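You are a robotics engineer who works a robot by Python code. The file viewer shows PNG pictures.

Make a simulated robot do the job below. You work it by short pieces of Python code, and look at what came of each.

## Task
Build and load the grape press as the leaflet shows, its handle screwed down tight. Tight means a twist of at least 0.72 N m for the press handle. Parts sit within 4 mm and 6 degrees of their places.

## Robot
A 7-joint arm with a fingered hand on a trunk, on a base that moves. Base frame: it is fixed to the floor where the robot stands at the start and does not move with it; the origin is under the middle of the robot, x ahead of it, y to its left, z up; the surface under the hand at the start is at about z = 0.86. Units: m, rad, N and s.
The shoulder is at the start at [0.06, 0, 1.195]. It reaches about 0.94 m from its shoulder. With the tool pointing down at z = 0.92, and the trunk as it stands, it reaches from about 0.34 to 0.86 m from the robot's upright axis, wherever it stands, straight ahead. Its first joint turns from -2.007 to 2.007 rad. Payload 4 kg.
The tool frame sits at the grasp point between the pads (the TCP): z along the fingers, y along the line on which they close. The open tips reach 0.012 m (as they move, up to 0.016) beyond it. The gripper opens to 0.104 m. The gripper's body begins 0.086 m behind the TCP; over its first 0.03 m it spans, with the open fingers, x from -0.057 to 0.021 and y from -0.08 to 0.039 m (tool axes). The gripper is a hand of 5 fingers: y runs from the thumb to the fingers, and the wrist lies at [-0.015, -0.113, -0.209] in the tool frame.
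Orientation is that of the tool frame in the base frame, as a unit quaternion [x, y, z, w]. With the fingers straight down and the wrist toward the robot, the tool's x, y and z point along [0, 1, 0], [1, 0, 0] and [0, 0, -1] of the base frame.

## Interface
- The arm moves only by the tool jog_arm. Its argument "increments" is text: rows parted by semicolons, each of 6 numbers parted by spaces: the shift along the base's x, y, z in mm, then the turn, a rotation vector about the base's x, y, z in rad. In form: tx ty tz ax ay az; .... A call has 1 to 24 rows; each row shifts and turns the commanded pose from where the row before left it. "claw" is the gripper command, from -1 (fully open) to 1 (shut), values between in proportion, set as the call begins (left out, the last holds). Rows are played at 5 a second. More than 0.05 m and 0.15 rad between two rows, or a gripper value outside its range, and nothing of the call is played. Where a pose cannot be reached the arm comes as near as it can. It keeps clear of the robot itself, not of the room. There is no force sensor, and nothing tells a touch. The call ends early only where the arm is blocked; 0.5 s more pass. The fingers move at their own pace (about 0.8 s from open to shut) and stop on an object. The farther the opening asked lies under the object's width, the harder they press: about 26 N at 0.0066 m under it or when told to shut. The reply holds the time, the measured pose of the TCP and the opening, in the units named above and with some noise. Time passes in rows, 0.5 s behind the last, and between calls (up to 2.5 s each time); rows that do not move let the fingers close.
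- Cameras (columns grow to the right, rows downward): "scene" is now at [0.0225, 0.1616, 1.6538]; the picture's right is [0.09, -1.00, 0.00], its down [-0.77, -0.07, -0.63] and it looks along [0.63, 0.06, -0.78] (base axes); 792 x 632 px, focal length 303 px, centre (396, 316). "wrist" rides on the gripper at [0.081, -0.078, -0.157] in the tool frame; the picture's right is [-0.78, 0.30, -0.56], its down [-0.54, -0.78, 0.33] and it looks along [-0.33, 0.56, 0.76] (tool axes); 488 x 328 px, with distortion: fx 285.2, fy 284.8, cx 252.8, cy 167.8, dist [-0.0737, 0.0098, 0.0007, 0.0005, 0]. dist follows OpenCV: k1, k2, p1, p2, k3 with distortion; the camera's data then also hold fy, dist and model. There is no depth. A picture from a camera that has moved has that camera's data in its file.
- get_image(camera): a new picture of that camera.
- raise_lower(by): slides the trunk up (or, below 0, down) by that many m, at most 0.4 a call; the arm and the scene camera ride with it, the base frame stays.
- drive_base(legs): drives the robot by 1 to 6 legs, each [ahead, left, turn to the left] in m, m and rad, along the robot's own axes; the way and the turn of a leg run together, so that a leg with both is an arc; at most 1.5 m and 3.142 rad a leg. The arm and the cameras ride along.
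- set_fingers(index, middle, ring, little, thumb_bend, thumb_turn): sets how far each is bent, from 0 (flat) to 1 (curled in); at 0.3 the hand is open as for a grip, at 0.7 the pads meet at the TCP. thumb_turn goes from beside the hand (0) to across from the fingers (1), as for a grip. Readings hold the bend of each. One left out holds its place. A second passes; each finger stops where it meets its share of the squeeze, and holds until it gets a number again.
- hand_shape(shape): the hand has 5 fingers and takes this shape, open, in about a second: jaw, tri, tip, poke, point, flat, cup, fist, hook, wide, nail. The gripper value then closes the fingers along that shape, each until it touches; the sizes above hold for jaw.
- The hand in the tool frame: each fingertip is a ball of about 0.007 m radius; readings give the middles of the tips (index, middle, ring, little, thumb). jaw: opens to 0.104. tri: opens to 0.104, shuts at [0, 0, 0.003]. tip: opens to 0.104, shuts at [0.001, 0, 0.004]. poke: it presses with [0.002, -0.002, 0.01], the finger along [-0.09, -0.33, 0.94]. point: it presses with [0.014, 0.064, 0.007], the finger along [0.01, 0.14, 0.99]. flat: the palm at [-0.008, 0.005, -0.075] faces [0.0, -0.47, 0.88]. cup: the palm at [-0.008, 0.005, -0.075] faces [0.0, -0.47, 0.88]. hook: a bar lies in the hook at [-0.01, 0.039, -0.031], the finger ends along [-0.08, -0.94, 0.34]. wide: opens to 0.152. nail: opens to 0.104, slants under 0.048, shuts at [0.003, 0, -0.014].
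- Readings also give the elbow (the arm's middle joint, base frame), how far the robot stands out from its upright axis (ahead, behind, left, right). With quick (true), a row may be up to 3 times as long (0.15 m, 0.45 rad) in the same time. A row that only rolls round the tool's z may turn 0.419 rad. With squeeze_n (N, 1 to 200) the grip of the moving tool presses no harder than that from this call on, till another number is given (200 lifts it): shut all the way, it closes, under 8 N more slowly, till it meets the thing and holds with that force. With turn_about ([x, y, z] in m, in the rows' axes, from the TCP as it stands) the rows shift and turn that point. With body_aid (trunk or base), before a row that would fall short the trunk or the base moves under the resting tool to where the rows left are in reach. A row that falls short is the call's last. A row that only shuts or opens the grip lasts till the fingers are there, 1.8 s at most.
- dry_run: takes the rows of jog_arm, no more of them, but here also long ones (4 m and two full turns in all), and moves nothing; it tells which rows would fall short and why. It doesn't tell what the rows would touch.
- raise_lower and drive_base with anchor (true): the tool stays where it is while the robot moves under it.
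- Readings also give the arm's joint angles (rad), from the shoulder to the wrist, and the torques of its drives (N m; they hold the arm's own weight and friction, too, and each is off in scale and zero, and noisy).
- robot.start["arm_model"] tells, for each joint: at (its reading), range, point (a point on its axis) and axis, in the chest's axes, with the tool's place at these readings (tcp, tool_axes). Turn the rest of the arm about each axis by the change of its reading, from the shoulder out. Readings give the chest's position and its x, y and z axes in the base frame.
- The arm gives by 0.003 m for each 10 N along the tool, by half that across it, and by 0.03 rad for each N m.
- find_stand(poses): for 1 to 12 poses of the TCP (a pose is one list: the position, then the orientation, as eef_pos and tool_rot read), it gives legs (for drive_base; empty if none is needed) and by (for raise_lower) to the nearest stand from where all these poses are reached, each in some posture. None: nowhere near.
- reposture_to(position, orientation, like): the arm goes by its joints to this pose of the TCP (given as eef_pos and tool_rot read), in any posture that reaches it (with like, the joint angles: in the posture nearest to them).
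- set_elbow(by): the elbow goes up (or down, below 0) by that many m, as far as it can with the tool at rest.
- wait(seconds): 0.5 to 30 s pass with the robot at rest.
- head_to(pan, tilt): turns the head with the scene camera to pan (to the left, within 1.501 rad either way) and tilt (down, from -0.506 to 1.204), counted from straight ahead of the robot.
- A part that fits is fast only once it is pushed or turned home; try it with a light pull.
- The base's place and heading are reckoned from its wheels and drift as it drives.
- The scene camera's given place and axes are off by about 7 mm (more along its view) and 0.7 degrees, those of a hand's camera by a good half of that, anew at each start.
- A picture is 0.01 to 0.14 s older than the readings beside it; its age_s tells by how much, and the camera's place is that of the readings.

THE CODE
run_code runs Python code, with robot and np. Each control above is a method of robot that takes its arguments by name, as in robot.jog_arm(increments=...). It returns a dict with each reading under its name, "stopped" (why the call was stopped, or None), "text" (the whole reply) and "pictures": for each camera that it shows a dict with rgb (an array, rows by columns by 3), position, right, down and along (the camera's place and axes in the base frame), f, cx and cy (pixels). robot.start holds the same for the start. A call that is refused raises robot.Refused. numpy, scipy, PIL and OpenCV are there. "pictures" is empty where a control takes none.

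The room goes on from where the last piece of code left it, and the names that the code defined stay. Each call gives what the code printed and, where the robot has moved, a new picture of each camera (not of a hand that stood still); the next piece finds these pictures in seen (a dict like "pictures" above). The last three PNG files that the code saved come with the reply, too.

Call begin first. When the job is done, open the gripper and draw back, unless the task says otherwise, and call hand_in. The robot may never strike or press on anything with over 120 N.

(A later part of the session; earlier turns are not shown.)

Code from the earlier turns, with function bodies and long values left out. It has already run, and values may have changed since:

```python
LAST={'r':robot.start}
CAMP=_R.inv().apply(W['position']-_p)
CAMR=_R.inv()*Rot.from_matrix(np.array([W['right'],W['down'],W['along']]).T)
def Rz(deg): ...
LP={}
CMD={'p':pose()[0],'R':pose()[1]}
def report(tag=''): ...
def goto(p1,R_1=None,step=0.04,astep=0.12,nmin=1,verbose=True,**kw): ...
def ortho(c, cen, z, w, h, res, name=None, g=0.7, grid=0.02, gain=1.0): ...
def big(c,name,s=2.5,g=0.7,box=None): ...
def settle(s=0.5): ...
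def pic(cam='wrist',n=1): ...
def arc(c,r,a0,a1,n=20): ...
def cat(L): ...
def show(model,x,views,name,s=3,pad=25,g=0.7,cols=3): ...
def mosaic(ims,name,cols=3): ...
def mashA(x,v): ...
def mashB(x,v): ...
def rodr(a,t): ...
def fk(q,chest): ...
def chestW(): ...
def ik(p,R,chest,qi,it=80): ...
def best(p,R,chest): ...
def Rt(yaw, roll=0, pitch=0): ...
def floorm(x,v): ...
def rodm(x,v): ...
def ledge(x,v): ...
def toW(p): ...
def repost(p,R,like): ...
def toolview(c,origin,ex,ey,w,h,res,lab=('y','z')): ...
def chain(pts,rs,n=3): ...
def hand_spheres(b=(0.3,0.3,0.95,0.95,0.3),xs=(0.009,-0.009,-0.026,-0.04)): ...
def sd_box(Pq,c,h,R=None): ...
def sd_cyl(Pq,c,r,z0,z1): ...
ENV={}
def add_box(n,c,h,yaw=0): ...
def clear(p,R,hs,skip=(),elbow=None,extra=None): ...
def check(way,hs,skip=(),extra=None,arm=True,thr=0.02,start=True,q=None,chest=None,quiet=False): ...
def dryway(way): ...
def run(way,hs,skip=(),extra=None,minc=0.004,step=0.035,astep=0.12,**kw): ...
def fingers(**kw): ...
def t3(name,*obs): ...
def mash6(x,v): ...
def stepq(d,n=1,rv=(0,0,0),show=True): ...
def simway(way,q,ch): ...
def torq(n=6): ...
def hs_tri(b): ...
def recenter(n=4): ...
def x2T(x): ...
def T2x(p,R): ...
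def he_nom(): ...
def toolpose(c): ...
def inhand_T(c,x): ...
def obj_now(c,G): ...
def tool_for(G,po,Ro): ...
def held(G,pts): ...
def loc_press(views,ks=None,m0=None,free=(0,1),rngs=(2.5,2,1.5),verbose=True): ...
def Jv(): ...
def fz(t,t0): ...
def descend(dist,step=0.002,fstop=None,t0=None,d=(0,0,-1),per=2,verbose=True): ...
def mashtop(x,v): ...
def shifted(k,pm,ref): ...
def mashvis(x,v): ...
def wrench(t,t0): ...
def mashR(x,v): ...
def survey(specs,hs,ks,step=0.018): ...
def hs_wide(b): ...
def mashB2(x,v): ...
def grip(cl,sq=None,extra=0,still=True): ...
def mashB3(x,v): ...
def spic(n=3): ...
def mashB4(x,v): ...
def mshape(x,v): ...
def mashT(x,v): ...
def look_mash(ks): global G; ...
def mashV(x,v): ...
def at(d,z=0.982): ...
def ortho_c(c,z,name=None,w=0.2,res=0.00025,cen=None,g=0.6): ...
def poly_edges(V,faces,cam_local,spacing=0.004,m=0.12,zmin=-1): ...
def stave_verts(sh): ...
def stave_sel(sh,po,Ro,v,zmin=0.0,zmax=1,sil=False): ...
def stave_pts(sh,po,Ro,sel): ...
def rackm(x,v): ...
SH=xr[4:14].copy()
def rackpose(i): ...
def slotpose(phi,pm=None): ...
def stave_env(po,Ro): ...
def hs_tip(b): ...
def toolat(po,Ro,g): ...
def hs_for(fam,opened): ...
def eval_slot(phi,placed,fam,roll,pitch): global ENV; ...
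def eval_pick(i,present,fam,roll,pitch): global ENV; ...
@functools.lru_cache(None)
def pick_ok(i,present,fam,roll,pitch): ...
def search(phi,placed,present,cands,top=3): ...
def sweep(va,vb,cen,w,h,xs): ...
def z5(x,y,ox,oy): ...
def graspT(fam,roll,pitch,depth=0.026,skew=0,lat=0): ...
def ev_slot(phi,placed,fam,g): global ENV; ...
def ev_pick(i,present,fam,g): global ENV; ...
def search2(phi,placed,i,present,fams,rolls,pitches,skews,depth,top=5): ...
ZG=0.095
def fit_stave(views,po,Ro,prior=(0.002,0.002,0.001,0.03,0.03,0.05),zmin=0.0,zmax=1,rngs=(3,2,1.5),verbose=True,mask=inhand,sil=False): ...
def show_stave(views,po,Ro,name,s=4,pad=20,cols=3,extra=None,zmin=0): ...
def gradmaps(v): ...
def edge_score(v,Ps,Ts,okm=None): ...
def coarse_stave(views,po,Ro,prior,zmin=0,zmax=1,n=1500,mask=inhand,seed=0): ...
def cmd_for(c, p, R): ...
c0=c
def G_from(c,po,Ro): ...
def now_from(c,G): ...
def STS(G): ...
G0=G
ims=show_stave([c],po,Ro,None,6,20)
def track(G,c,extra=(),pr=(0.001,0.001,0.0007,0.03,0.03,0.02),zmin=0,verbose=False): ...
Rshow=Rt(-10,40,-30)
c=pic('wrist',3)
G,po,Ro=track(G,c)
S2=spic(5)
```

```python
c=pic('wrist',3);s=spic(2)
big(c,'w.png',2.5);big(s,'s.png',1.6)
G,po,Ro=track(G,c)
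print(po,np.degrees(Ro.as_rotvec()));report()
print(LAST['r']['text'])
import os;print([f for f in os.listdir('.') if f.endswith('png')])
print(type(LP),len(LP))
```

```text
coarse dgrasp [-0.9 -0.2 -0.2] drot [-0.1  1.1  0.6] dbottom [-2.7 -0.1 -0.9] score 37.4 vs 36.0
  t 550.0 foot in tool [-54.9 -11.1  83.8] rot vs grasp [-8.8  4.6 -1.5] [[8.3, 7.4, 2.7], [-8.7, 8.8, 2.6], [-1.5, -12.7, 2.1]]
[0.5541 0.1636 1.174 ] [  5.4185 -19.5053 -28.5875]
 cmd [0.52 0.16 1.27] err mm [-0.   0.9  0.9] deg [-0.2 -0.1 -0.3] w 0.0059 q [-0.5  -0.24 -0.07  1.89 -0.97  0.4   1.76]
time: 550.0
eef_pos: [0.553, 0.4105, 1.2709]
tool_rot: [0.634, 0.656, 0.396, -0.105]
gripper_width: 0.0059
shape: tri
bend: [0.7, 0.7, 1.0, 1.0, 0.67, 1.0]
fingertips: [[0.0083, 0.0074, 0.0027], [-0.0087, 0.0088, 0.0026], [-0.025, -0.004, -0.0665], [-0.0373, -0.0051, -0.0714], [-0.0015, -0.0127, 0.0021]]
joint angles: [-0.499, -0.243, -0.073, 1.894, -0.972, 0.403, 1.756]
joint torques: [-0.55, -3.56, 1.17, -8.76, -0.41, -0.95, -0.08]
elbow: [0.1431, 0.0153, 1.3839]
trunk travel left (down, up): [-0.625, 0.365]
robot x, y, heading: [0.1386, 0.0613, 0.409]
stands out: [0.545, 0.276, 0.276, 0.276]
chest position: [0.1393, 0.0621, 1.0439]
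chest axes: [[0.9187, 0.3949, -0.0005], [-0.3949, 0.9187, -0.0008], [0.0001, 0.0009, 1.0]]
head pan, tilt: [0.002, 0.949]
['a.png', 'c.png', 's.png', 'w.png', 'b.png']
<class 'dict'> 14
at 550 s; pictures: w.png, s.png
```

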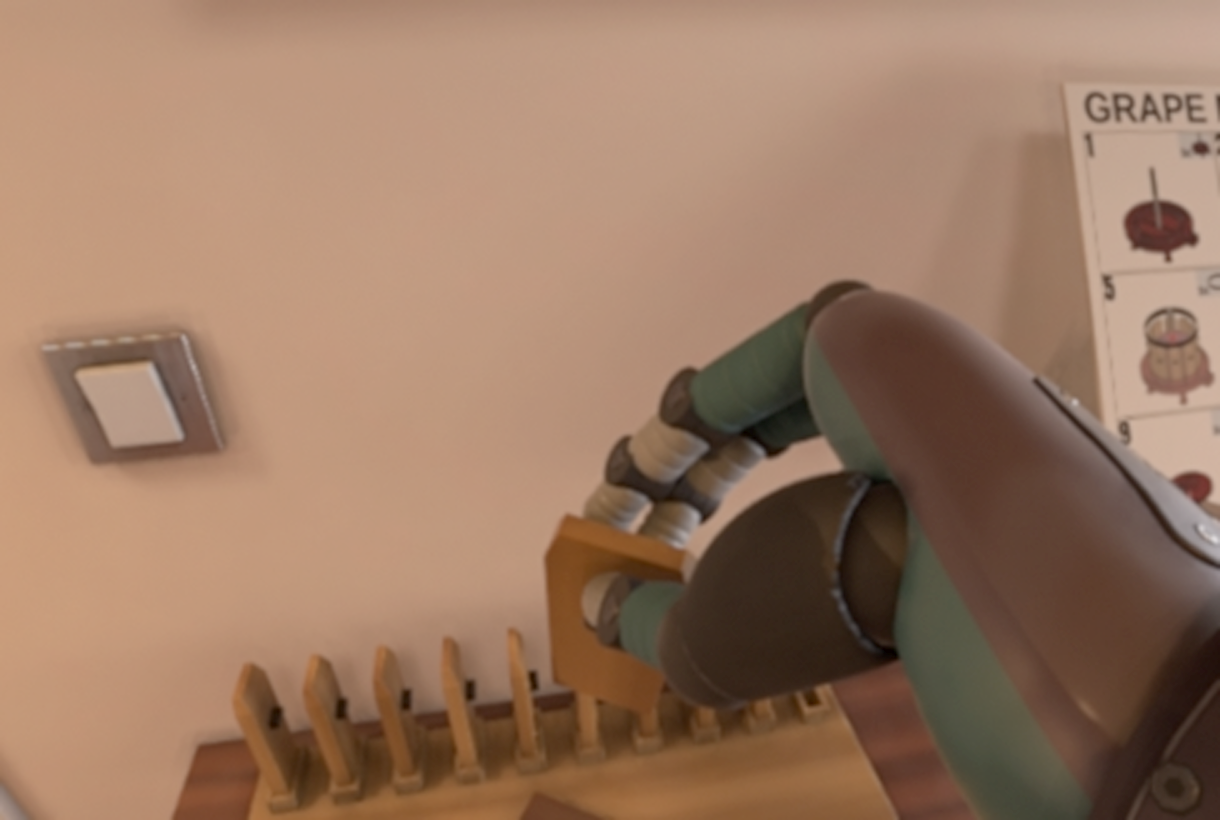

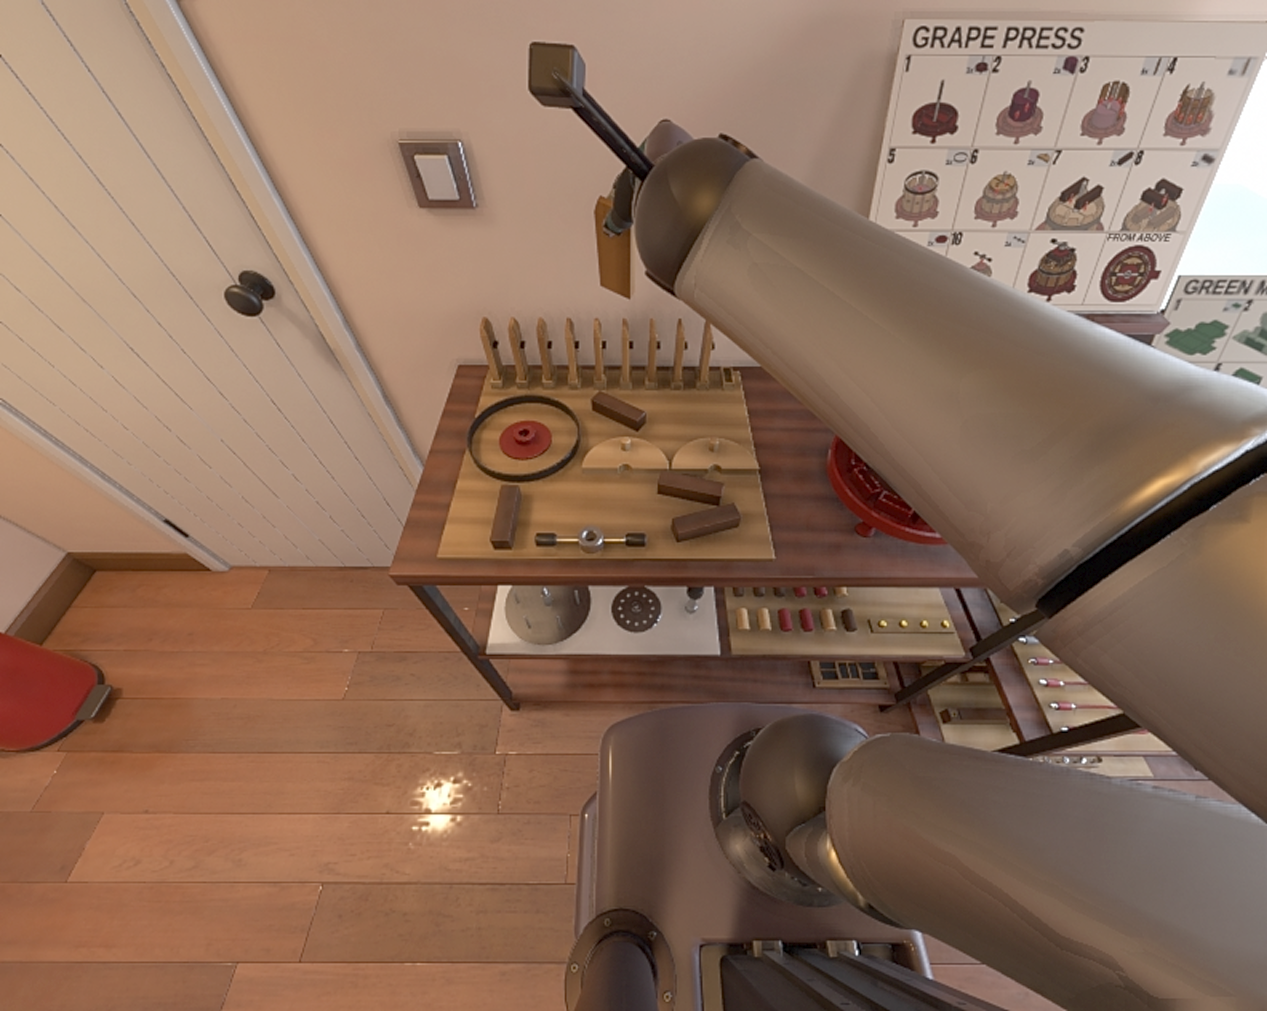

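```python
ch=chestW();q=np.array(LAST['r']['joint angles'])
print(list(ENV))
for pos in ([0.47,-0.10],[0.53,-0.10]):
  for yaw in (-20,0,20,36):
    po=np.r_[pos,0.875];Ro=Rz(yaw)
    p1,R1=tool_for(G,po,Ro)
    p2,R2=toolat(po,Ro,graspT(0,-30,0,0.024))
    way=[(CMD['p'],CMD['R']),(p1+[0,0,0.15],R1),(p1,R1),(p2,R2),(p2+[0,0,0.14],R2)]
    out,_=simway(way,q,ch);print(pos,yaw);[print('   ',o) for o in out]
    check(way[1:],hs_tri(0.62),q=q)
g=graspT(0,-30,0,0.024)
w,p,R=ev_slot(36,[],0,g);print(w,p,best(p,R,ch),best(p,R,ch+[0,0,0.1]))
del ENV['rack9']
```

```text
['table', 'wall', 'ledge', 'leaflet', 'shelf', 'mailer', 'rod', 'pan', 'rack0', 'rack1', 'rack2', 'rack3', 'rack4', 'rack5', 'rack6', 'rack7', 'rack8', 'mash', 'parts']
[0.47, -0.1] -20
    [0] amp 2.2 mg 0.01 q6min 0.33 e 0.045 q [-0.78 -0.27 -1.23  1.96  0.59  0.65 -0.39]
    [1] amp 3.4 mg 0.01 q6min 0.40 e 0.016 q [-1.6  -0.3  -2.12  2.19  1.25  0.4  -1.24]
    [2] amp 2.8 mg 0.01 q6min 0.20 e 0.127 q [-1.94 -0.3  -1.84  2.1  -1.46  1.17  1.22]
    [3] amp 1.6 mg 0.01 q6min 1.11 e 0.107 q [-1.71 -0.24 -1.46  1.85 -1.09  1.18  0.76]
clearance: {} ik err 0.0289 margin 0.01 minq6 0.26 q [-1.4   0.62 -1.82  1.85  0.18  0.77 -0.17]
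[0.47, -0.1] 0
    [0] amp 2.5 mg 0.01 q6min 0.31 e 0.052 q [-1.33 -0.3  -1.8   1.79  0.64  0.95 -0.69]
    [1] amp 2.7 mg 0.01 q6min 0.79 e 0.036 q [-1.94 -0.3  -2.56  2.    1.03  0.79 -1.26]
    [2] amp 2.1 mg 0.01 q6min 0.23 e 0.023 q [-1.94 -0.27 -1.87  2.2  -1.49  0.65  0.99]
    [3] amp 7.4 mg 0.01 q6min 0.54 e 0.002 q [-1.25 -0.3  -1.07  1.95 -1.04  0.91  0.44]
clearance: {} ik err 0.0322 margin 0.01 minq6 0.16 q [-1.53  0.56 -1.99  1.95  0.52  0.65 -0.78]
[0.47, -0.1] 20
    [0] amp 2.9 mg 0.01 q6min 0.30 e 0.057 q [-1.84 -0.3  -2.33  1.59  0.68  1.28 -0.92]
    [1] amp 2.6 mg 0.01 q6min 1.01 e 0.097 q [-1.94 -0.3  -2.52  1.81  0.74  1.01 -1.24]
    [2] amp 3.2 mg 0.01 q6min 0.08 e 0.083 q [-1.94 -0.06 -2.2   2.26 -1.1   0.08  0.34]
    [3] amp 22.3 mg 0.01 q6min 0.10 e 0.006 q [-0.89 -0.3  -0.88  2.   -0.67  0.61 -0.19]
clearance: {} ik err 0.0347 margin 0.01 minq6 0.04 q [-0.65 -0.25 -0.72  2.   -0.49  0.56 -0.33]
[0.47, -0.1] 36
    [0] amp 3.2 mg 0.01 q6min 0.29 e 0.073 q [-1.94 -0.3  -2.39  1.43  0.58  1.48 -1.  ]
    [1] amp 0.8 mg 0.01 q6min 1.18 e 0.146 q [-1.94 -0.3  -2.45  1.66  0.54  1.18 -1.23]
    [2] amp 2.6 mg 0.01 q6min 0.20 e 0.131 q [-1.73 -0.11 -2.03  2.25  1.13  0.2  -2.21]
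    [3] amp 1.3 mg 0.22 q6min 0.26 e 0.000 q [-1.66  0.32 -2.23  2.    0.95  0.81 -1.8 ]
clearance: {'rod': (-11, 'wrist', 1)} ik err 0.0372 margin 0.01 minq6 0.28 q [ 0.37 -0.17  0.02  2.    0.51  0.61 -1.47]
[0.53, -0.1] -20
    [0] amp 2.6 mg 0.01 q6min 0.31 e 0.022 q [-1.39 -0.3  -1.7   1.82  0.42  0.57 -0.21]
    [1] amp 3.1 mg 0.01 q6min 0.37 e 0.045 q [-1.94 -0.3  -2.4   2.04  1.26  0.37 -1.17]
    [2] amp 3.3 mg 0.01 q6min 0.19 e 0.252 q [-1.94 -0.3  -1.85  1.97 -1.53  1.38  1.2 ]
    [3] amp 0.9 mg 0.01 q6min 1.31 e 0.236 q [-1.94 -0.3  -1.75  1.69 -1.25  1.33  0.8 ]
clearance: {} ik err 0.2512 margin 0.01 minq6 0.18 q [-1.94 -0.3  -1.75  1.69 -1.25  1.33  0.8 ]
[0.53, -0.1] 0
    [0] amp 3.0 mg 0.01 q6min 0.30 e 0.035 q [-1.81 -0.3  -2.21  1.63  0.66  0.93 -0.64]
    [1] amp 2.6 mg 0.01 q6min 0.66 e 0.098 q [-1.94 -0.3  -2.44  1.86  0.88  0.66 -1.07]
    [2] amp 1.9 mg 0.01 q6min 0.31 e 0.136 q [-1.94 -0.3  -1.9   2.04 -1.57  0.87  0.94]
    [3] amp 1.3 mg 0.01 q6min 0.81 e 0.119 q [-1.84 -0.27 -1.66  1.79 -1.04  0.88  0.42]
clearance: {} ik err 0.1360 margin 0.01 minq6 0.29 q [-1.86 -0.23 -1.71  1.79 -0.98  0.85  0.39]
[0.53, -0.1] 20
    [0] amp 3.4 mg 0.01 q6min 0.29 e 0.084 q [-1.94 -0.3  -2.34  1.42  0.58  1.22 -0.79]
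    [1] amp 0.9 mg 0.01 q6min 0.93 e 0.159 q [-1.94 -0.3  -2.41  1.67  0.6   0.93 -1.05]
    [2] amp 2.4 mg 0.01 q6min 0.25 e 0.147 q [-1.94 -0.3  -2.01  2.08 -1.51  0.39  0.62]
    [3] amp 2.8 mg 0.01 q6min 0.36 e 0.030 q [-1.5  -0.3  -1.43  1.85 -0.79  0.63 -0.1 ]
clearance: {'rod': (-20, 'wrist', 1), 'ledge': (11, 'palm', 1)} ik err 0.1591 margin 0.01 minq6 0.27 q [-1.41 -0.14 -1.48  1.85 -0.45  0.54 -0.35]
[0.53, -0.1] 36
    [0] amp 3.6 mg 0.01 q6min 0.28 e 0.151 q [-1.94 -0.3  -2.25  1.27  0.41  1.4  -0.82]
    [1] amp 0.9 mg 0.01 q6min 1.13 e 0.210 q [-1.94 -0.3  -2.34  1.52  0.39  1.13 -1.05]
    [2] amp 1.4 mg 0.01 q6min 0.10 e 0.197 q [-1.94 -0.3  -2.2   2.08 -0.01  0.1  -1.1 ]
    [3] amp 4.7 mg 0.01 q6min 0.14 e 0.018 q [-1.28 -0.08 -1.5   1.84  0.27  0.54 -1.24]
clearance: {'rod': (-36, 'wrist', 1), 'ledge': (-7, 'palm', 1), 'leaflet': (7, 'palm', 1)} ik err 0.2105 margin 0.01 minq6 0.10 q [-1.31 -0.13 -1.5   1.84  0.15  0.53 -1.15]
(np.float64(0.010786860436993404), 'ledge', 'middle') [ 0.5591 -0.2274  1.015 ] ('ok margin 0.71', array([ 1.12,  0.4 ,  0.7 ,  1.76,  0.42,  0.4 , -1.68])) ('ok margin 0.80', array([ 0.4 ,  0.51, -0.2 ,  1.85, -1.66, -0.5 ,  0.53]))
at 550 s; pictures: none, as the robot has not moved
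```

```python
print([ (j['range']) for j in robot.start['arm_model']['joints']] if 'joints' in robot.start['arm_model'] else robot.start['arm_model'])
for pos in ([0.66,0.04],):
  for yaw in (-20,0,15):
    po=np.r_[pos,0.879];Ro=Rz(yaw)
    p1,R1=tool_for(G,po,Ro)
    p2,R2=toolat(po,Ro,graspT(0,-30,0,0.024))
    way=[(CMD['p'],CMD['R']),(p1+[0,0,0.15],R1),(p1,R1),(p2,R2),(p2+[0,0,0.14],R2)]
    out,_=simway(way,q,ch);print(pos,yaw);[print('   ',o) for o in out]
    check(way[1:],hs_tri(0.62),q=q,thr=0.04);print(dryway(way[1:]))
ortho(s,(0.6,0.05),0.879,0.5,0.45,0.0005,'a.png')
```

```text
{'at': [-0.13369, 0.06196, -0.19478, 1.95791, 0.10001, 0.47979, -0.13003], 'range': [[-1.95477, 1.95477], [-0.31416, 2.70526], [-2.56563, 2.56563], [0.03491, 2.6529], [-2.86234, 2.86234], [-2.00713, 2.00713], [-3.00197, 3.00197]], 'point': [[0.059, -0.0007, -0.0998], [0.0589, -0.0007, 0.0002], [0.0653, 0.0001, 0.105], [0.0801, 0.0019, 0.3495], [0.1809, -0.0047, 0.3011], [0.3951, -0.0189, 0.1982], [0.4372, -0.0188, 0.1423]], 'axis': [[0.0009, 0.0006, -1.0], [-0.1333, 0.9911, 0.0005], [0.0605, 0.0076, 0.9981], [0.0606, 0.9981, -0.0113], [0.8998, -0.0595, -0.4323], [0.1034, 0.9915, 0.0788], [0.6025, 0.0006, -0.7981]], 'slides': [False, False, False, False, False, False, False], 'tcp': [0.5087, -0.0037, -0.0109], 'tool_axes': [[-0.0001, 1.0, 0.0007], [1.0, 0.0001, 0.0008], [0.0008, 0.0007, -1.0]]}
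[0.66, 0.04] -20
    [0] amp 3.5 mg 0.08 q6min 0.27 e 0.000 q [-0.51  0.39 -0.8   1.54  1.07  0.66 -0.28]
    [1] amp 1.0 mg 0.71 q6min 0.50 e 0.000 q [-0.32  0.55 -0.55  1.75  1.68  0.5  -0.96]
    [2] amp 2.8 mg 0.86 q6min 0.40 e 0.000 q [-0.94  1.13 -1.33  1.28  0.47  0.9   0.14]
    [3] amp 1.1 mg 0.84 q6min 0.92 e 0.000 q [-0.87  0.97 -1.41  1.04  0.4   1.17  0.07]
clearance: {'rack7': (22, 'index', 2), 'rack8': (31, 'middle', 3)} ik err 0.0000 margin 0.07 minq6 0.26 q [-0.85  0.89 -1.26  1.04  0.23  1.15  0.15]
every row is in reach
[0.66, 0.04] 0
    [0] amp 6.1 mg 0.01 q6min 0.26 e 0.199 q [-1.94 -0.3  -1.93  1.44 -0.21  0.66  0.24]
    [1] amp 1.1 mg 0.01 q6min 0.33 e 0.272 q [-1.94 -0.3  -2.03  1.71 -0.43  0.33  0.33]
    [2] amp 3.5 mg 0.01 q6min 0.36 e 0.607 q [-1.94 -0.3  -1.76  1.86 -1.59  1.99  1.22]
    [3] amp 1.1 mg 0.01 q6min 1.76 e 0.610 q [-1.94 -0.3  -1.7   1.55 -1.48  1.76  0.84]
clearance: {'rack8': (28, 'middle', 1), 'rack7': (28, 'index', 2), 'ledge': (38, 'wrist', 1)} ik err 0.6169 margin 0.01 minq6 0.26 q [-1.94 -0.3  -1.7   1.55 -1.48  1.75  0.84]
every row is in reach
[0.66, 0.04] 15
    [0] amp 5.2 mg 0.01 q6min 0.26 e 0.249 q [-1.94 -0.3  -1.93  1.31 -0.13  0.87 -0.03]
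    [1] amp 1.1 mg 0.01 q6min 0.55 e 0.306 q [-1.94 -0.3  -2.03  1.58 -0.17  0.55 -0.13]
    [2] amp 1.7 mg 0.01 q6min 0.55 e 0.460 q [-1.94 -0.3  -1.78  1.87 -1.63  1.4   0.88]
    [3] amp 0.9 mg 0.01 q6min 1.30 e 0.452 q [-1.94 -0.3  -1.72  1.56 -1.37  1.31  0.53]
clearance: {'ledge': (-3, 'wrist', 1), 'leaflet': (7, 'wrist', 1), 'rack8': (25, 'middle', 1), 'rack7': (32, 'middle', 2)} ik err 0.4653 margin 0.01 minq6 0.25 q [-1.94 -0.3  -1.72  1.56 -1.37  1.31  0.52]
every row is in reach
at 550 s; pictures: scene, wrist, a.png
```

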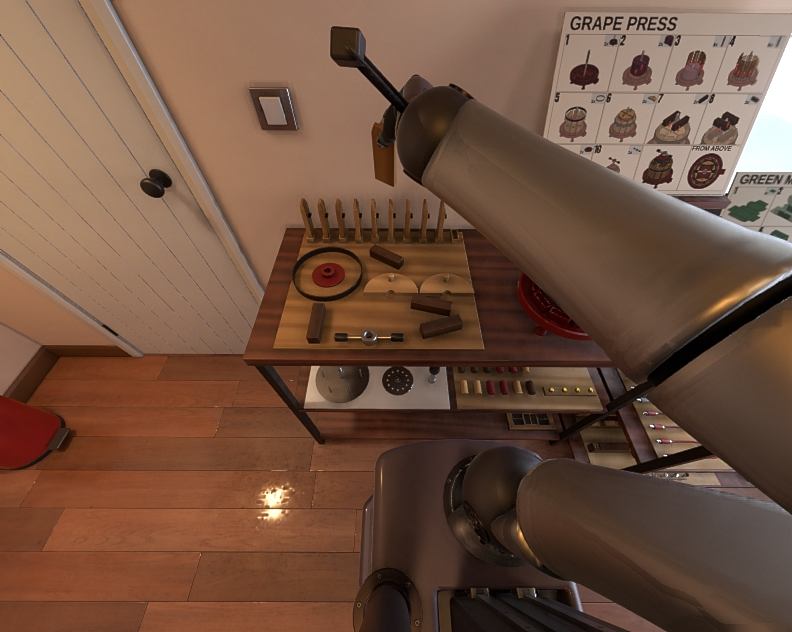

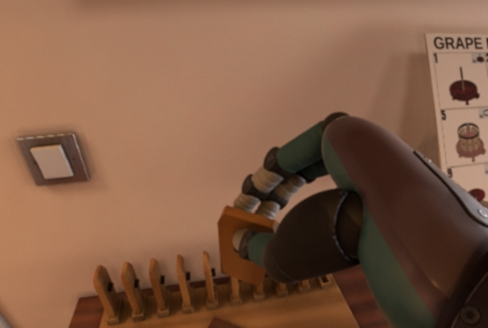

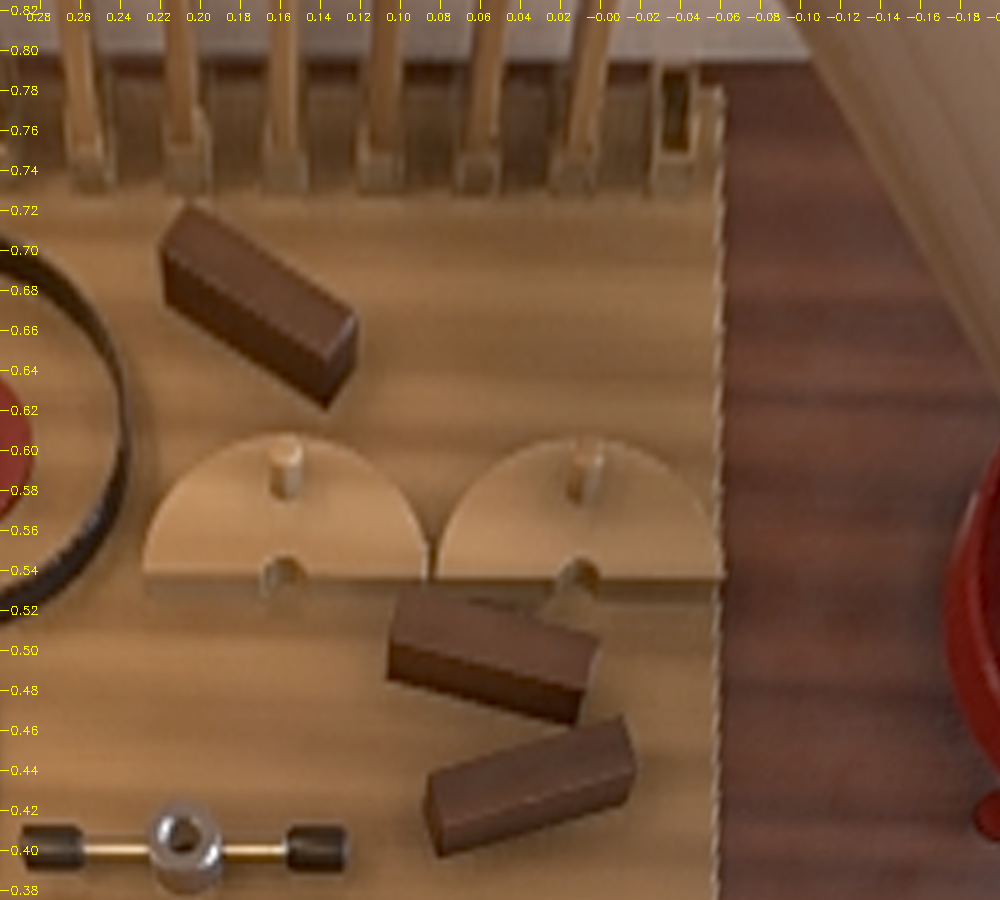

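```python
SP=np.array([0.655,0.04,0.879]);SR=Rz(-20)
p1,R1=tool_for(G,SP,SR)
way=[(np.array([0.60,0.12,1.17]),CMD['R']),(p1+[0,0,0.10],R1),(p1+[0,0,0.04],R1)]
[print(o) for o in simway([(CMD['p'],CMD['R'])]+way,q,ch)[0]]
run(way,hs_tri(0.68),extra=STS(G),step=0.02,astep=0.08,minc=0.0)
settle();c=pic('wrist',3);s=spic(2)
G,po,Ro=track(G,c);print(po,np.degrees((SR.inv()*Ro).as_rotvec()))
show_stave([c,s],po,Ro,'a.png',s=5)
```

```text
[0] amp 4.3 mg 0.01 q6min 0.13 e 0.047 q [-0.19  0.02 -0.01  1.95 -2.37  0.13  2.99]
[1] amp 10.5 mg 0.01 q6min -0.36 e 0.051 q [ 0.24  0.34  0.17  1.65 -2.45 -0.36  2.99]
[2] amp 2.4 mg 0.04 q6min -0.33 e 0.000 q [ 0.38  0.44  0.36  1.73 -2.29 -0.2   2.75]
clearance: {'parts': (9, 'held', 2)} ik err 0.0430 margin 0.01 minq6 -0.52 q [-0.39  0.48 -0.63  1.73 -1.64 -0.52  2.38]
 cmd [0.6566 0.0391 1.0198] err mm [ 1.6  3.2 -0. ] deg [-0.2 -0.1 -0.1] w 0.0061 q [ 0.16  0.42  0.08  1.73 -2.   -0.26  2.54]
coarse dgrasp [0.6 0.  0.1] drot [ 0.4  2.  -0.9] dbottom [-2.7  0.7  0.1] score 33.0 vs 23.3
  t 555.5 foot in tool [-54.6 -13.9  83.6] rot vs grasp [-9.1  6.4 -2.9] [[8.1, 9.1, 4.0], [-9.1, 8.1, 3.2], [-1.1, -11.7, 2.4]]
[0.6552 0.0425 0.9171] [-0.5871  1.7415 -1.4194]
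at 556 s; pictures: scene, wrist, a.png
```

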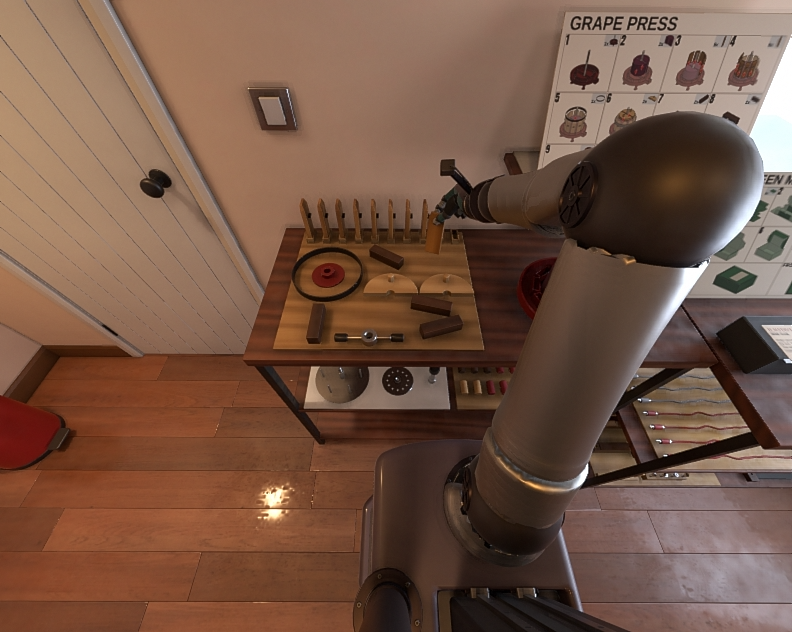

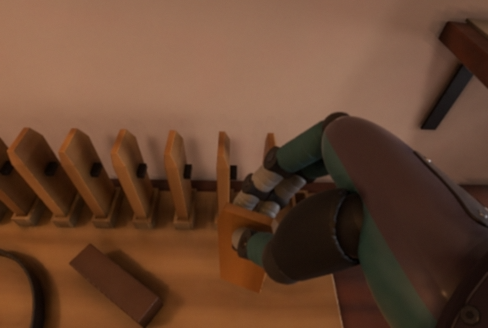

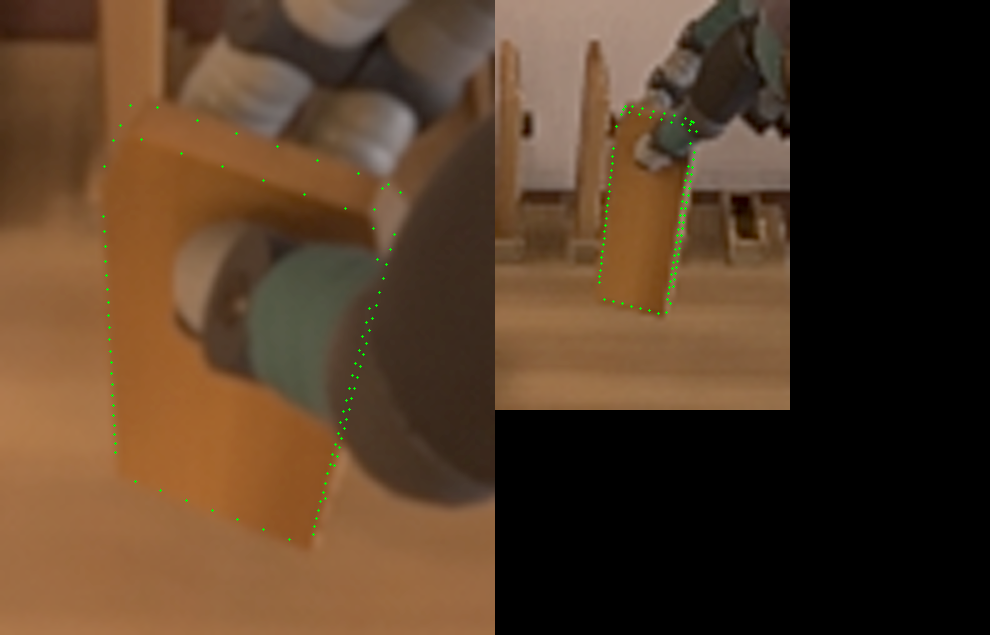

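```python
p1,R1=tool_for(G,SP+[0,0,0.010],SR)
pc,Rc=cmd_for(c,p1,R1)
goto(pc,Rc,step=0.004,astep=0.01);settle()
c=pic('wrist',3);s=spic(2)
G,po,Ro=track(G,c,[s]);print(po,np.degrees((SR.inv()*Ro).as_rotvec()))
t0=torq(3)
descend(0.016,0.001,fstop=1.8,t0=t0,per=1)
c=pic('wrist',3);s=spic(2)
G,po,Ro=track(G,c,[s]);print(po,np.degrees((SR.inv()*Ro).as_rotvec()))
show_stave([c,s],po,Ro,'a.png',s=5)
```

```text
cmd [0.6532 0.0367 0.9918] err mm [ 1.4  1.2 -1.2] deg [-0.1  0.2 -0.4] w 0.0065 q [ 0.35  0.47  0.31  1.78 -1.64 -0.18  2.07]
coarse dgrasp [ 0.2 -0.4 -0.3] drot [ 1.   1.2 -0.1] dbottom [-1.8  1.3 -0.3] score 52.4 vs 47.3
  t 558.1 foot in tool [-53.1 -14.5  84.9] rot vs grasp [-8.  7. -4.] [[8.1, 9.1, 4.0], [-9.1, 8.1, 3.2], [-1.1, -11.7, 2.4]]
[0.6531 0.0417 0.8903] [ 0.9777  0.8737 -1.474 ]
descent (mm,F,dz): [(1.0, 0.3, np.float64(-0.1)), (2.0, 0.2, np.float64(-1.2)), (3.0, 0.3, np.float64(-1.1)), (4.0, 0.4, np.float64(-0.2)), (5.0, -0.2, np.float64(-0.1)), (6.0, 0.0, np.float64(0.4)), (7.0, -0.0, np.float64(0.1)), (8.0, -0.6, np.float64(-0.8)), (9.0, -0.8, np.float64(-0.5)), (10.0, 0.2, np.float64(1.1)), (11.0, 2.6, np.float64(1.1))]
coarse dgrasp [ 0.  -0.1 -0.2] drot [-0.4  0.6 -0.1] dbottom [-1.  -0.8 -0.2] score 52.3 vs 51.4
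  t 565.8 foot in tool [-53.1 -14.6  85.5] rot vs grasp [-8.   7.2 -5. ] [[8.1, 9.1, 4.0], [-9.1, 8.1, 3.2], [0.0, -13.1, 3.4]]
[0.6542 0.0413 0.8789] [ 1.0314  1.0069 -2.4452]
at 566 s; pictures: scene, wrist, a.png
```

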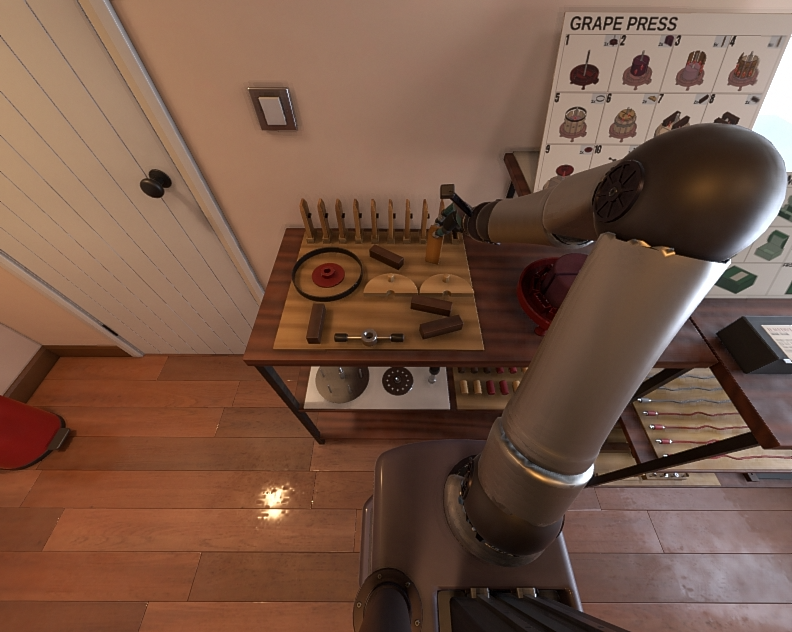

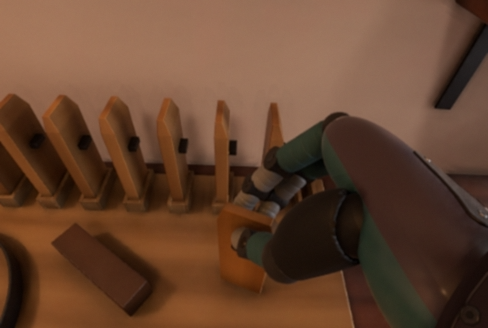

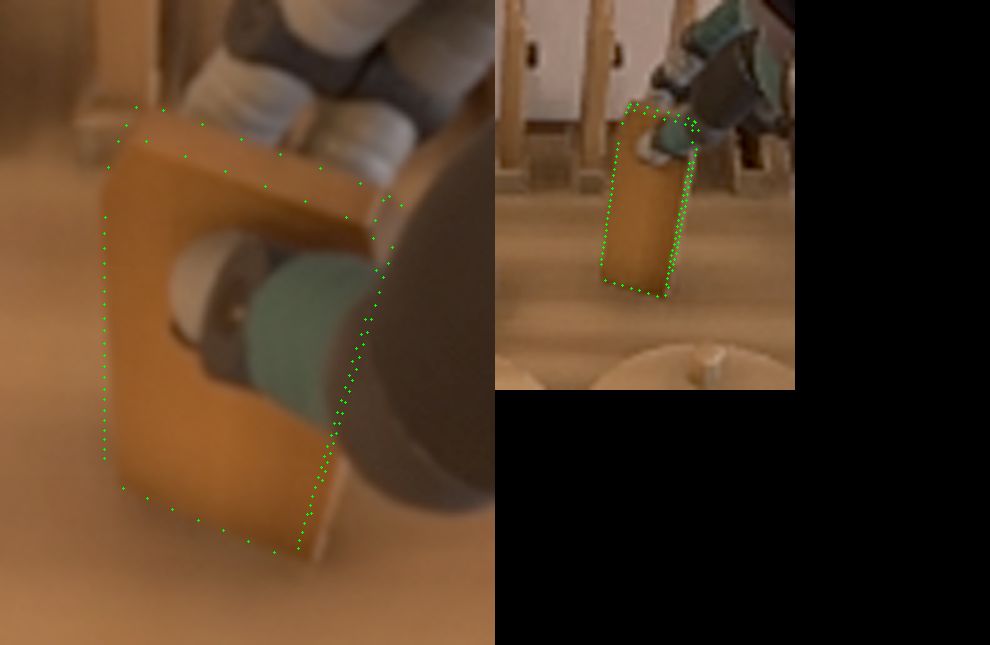

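```python
grip(1,3)
c=pic('wrist',3);i1=big(c,None,4,box=(190,150,330,310))
grip(0.62)
c=pic('wrist',3);i2=big(c,None,4,box=(190,150,330,310))
mosaic([i1,i2],'a.png')
```

```text
grip w 0.0067 [0.66, 0.68, 0.99, 1.0, 0.67, 1.0] [[8.5, 11.3, 4.2], [-8.9, 8.8, 3.9], [-25.3, -6.6, -61.0], [-36.2, -6.8, -67.1], [0.4, -13.3, 2.8]]
grip w 0.0185 [0.62, 0.62, 0.95, 0.96, 0.63, 1.0] [[8.1, 17.3, 3.9], [-9.7, 17.0, 3.6], [-25.3, -6.3, -54.4], [-35.2, -7.7, -62.1], [-0.7, -18.4, 3.5]]
at 570 s; pictures: scene, wrist, a.png
```

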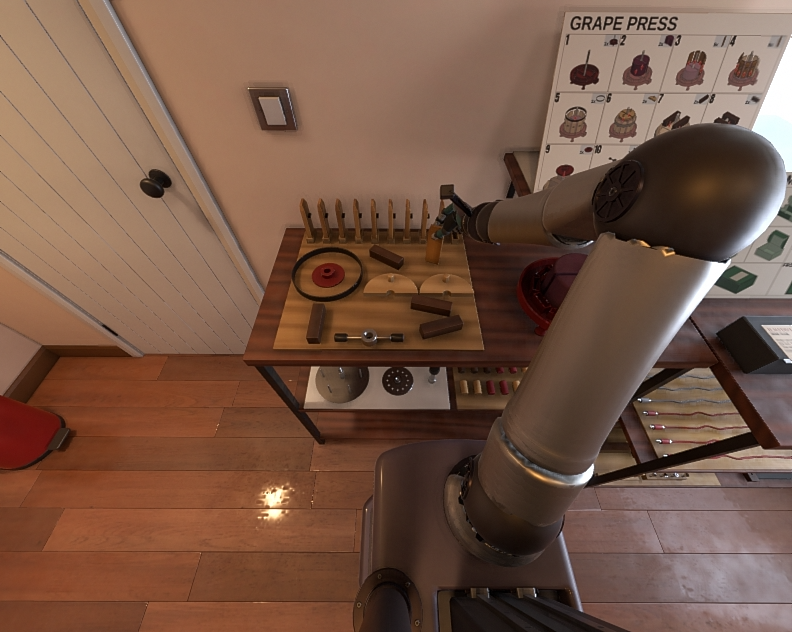

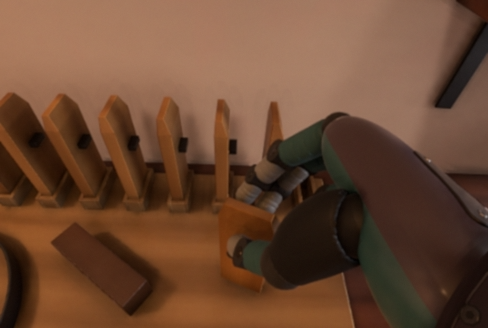

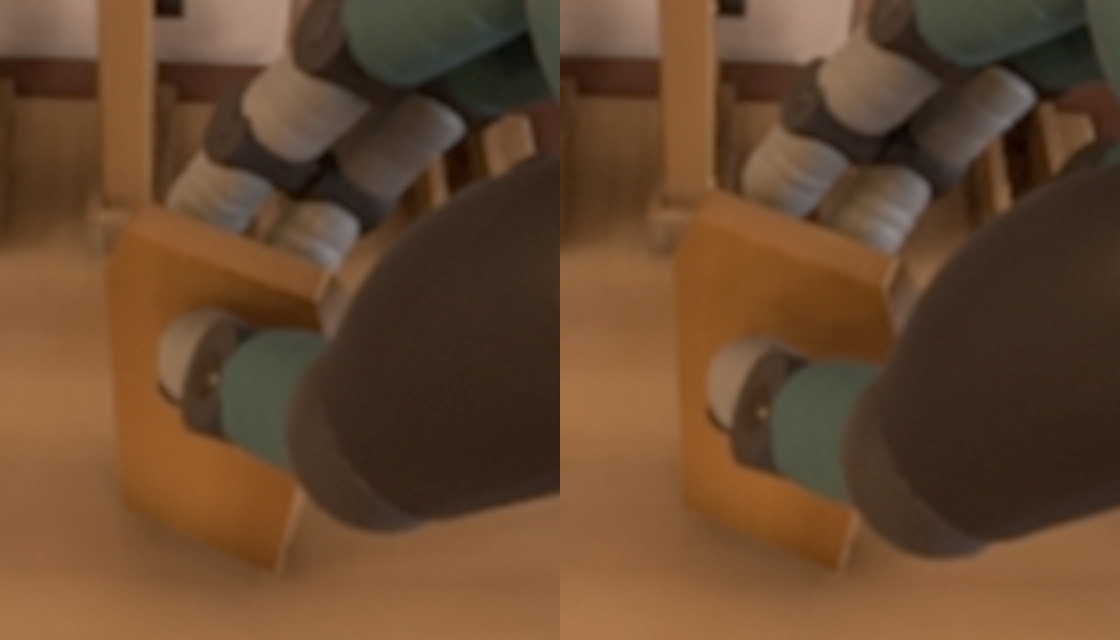

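```python
grip(0.5)
c=pic('wrist',3);i3=big(c,None,4,box=(190,150,330,310))
mosaic([i2,i3],'a.png')
```

```text
grip w 0.0235 [0.59, 0.6, 0.95, 0.96, 0.61, 1.0] [[7.9, 20.7, 3.0], [-9.3, 20.4, 3.7], [-25.3, -6.3, -54.4], [-35.2, -7.7, -62.1], [-0.5, -21.7, 3.1]]
at 571 s; pictures: scene, wrist, a.png
```

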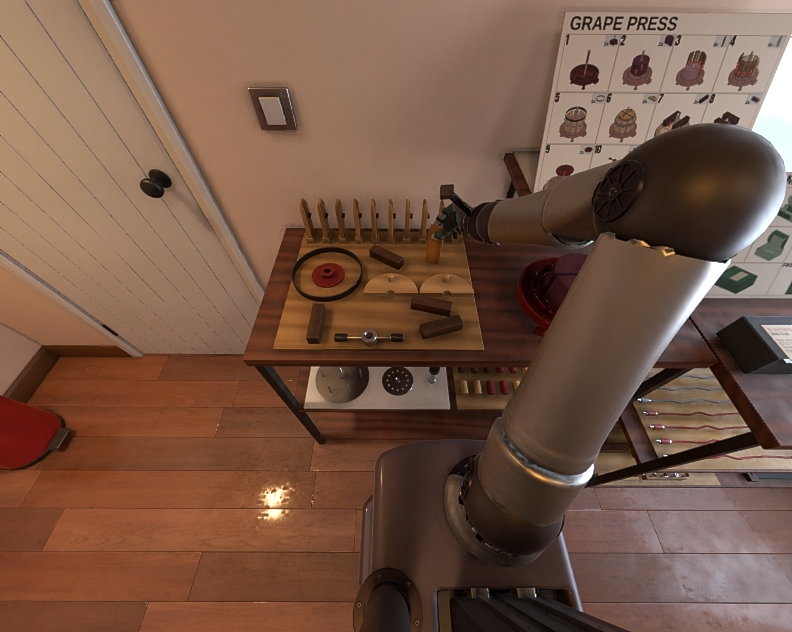

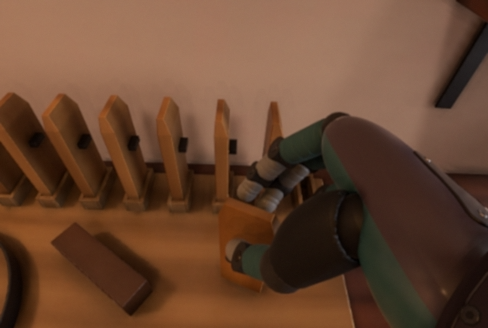

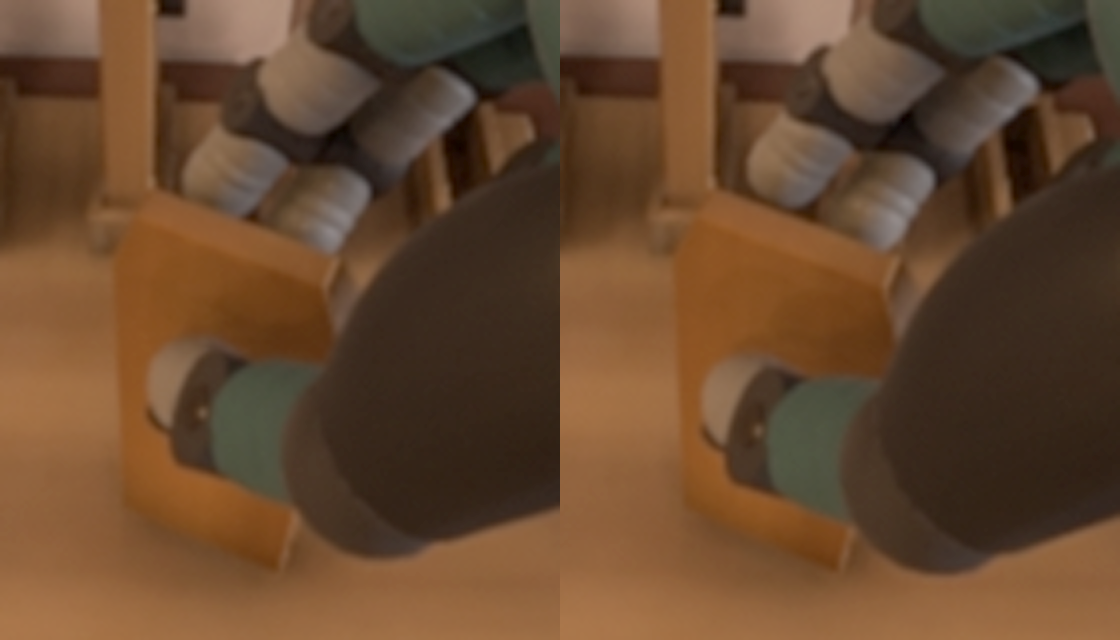

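```python
grip(0.1)
V1=[pic('wrist',3)]
p0=CMD['p'].copy()
for dz in(0.025,0.05):
    goto(p0+[0,0,dz],step=0.004);settle();V1.append(pic('wrist',3))
ENV['st']=stave_env(SP,SR)
run([(p0+[-0.03,0.03,0.12],CMD['R'])],hs_tri(0.52),step=0.012);settle();V1.append(pic('wrist',3))
mosaic([big(v,None,1.5) for v in V1],'a.png',2)
print(best(CMD['p'],Rt(-20,-30,0),chestW()))
```

```text
grip w 0.0449 [0.52, 0.52, 0.95, 0.96, 0.53, 1.0] [[7.8, 30.1, 3.8], [-9.3, 30.9, 4.5], [-25.3, -6.3, -54.4], [-35.2, -7.7, -62.1], [0.1, -31.8, 2.2]]
 cmd [0.6532 0.0367 1.0058] err mm [ 2.8  1.2 -1. ] deg [-0.1  0.3  0. ] w 0.0449 q [ 0.3   0.44  0.24  1.77 -1.79 -0.22  2.24]
 cmd [0.6532 0.0367 1.0308] err mm [ 1.8  2.4 -0.6] deg [-0.1  0.3  0. ] w 0.0449 q [ 0.2   0.39  0.12  1.74 -1.96 -0.28  2.46]
clearance: {} ik err 0.0000 margin 0.22 minq6 -0.42 q [-0.34  0.23 -0.45  1.76 -2.13 -0.42  2.78]
 cmd [0.6232 0.0667 1.1008] err mm [ 4.   2.4 -0.6] deg [-0.1  0.3  0. ] w 0.0449 q [-0.04  0.22 -0.1   1.74 -2.31 -0.36  2.91]
('ok margin 0.92', array([-0.98,  0.79, -1.17,  1.21,  0.03,  1.09,  0.3 ]))
at 580 s; pictures: scene, wrist, a.png
```

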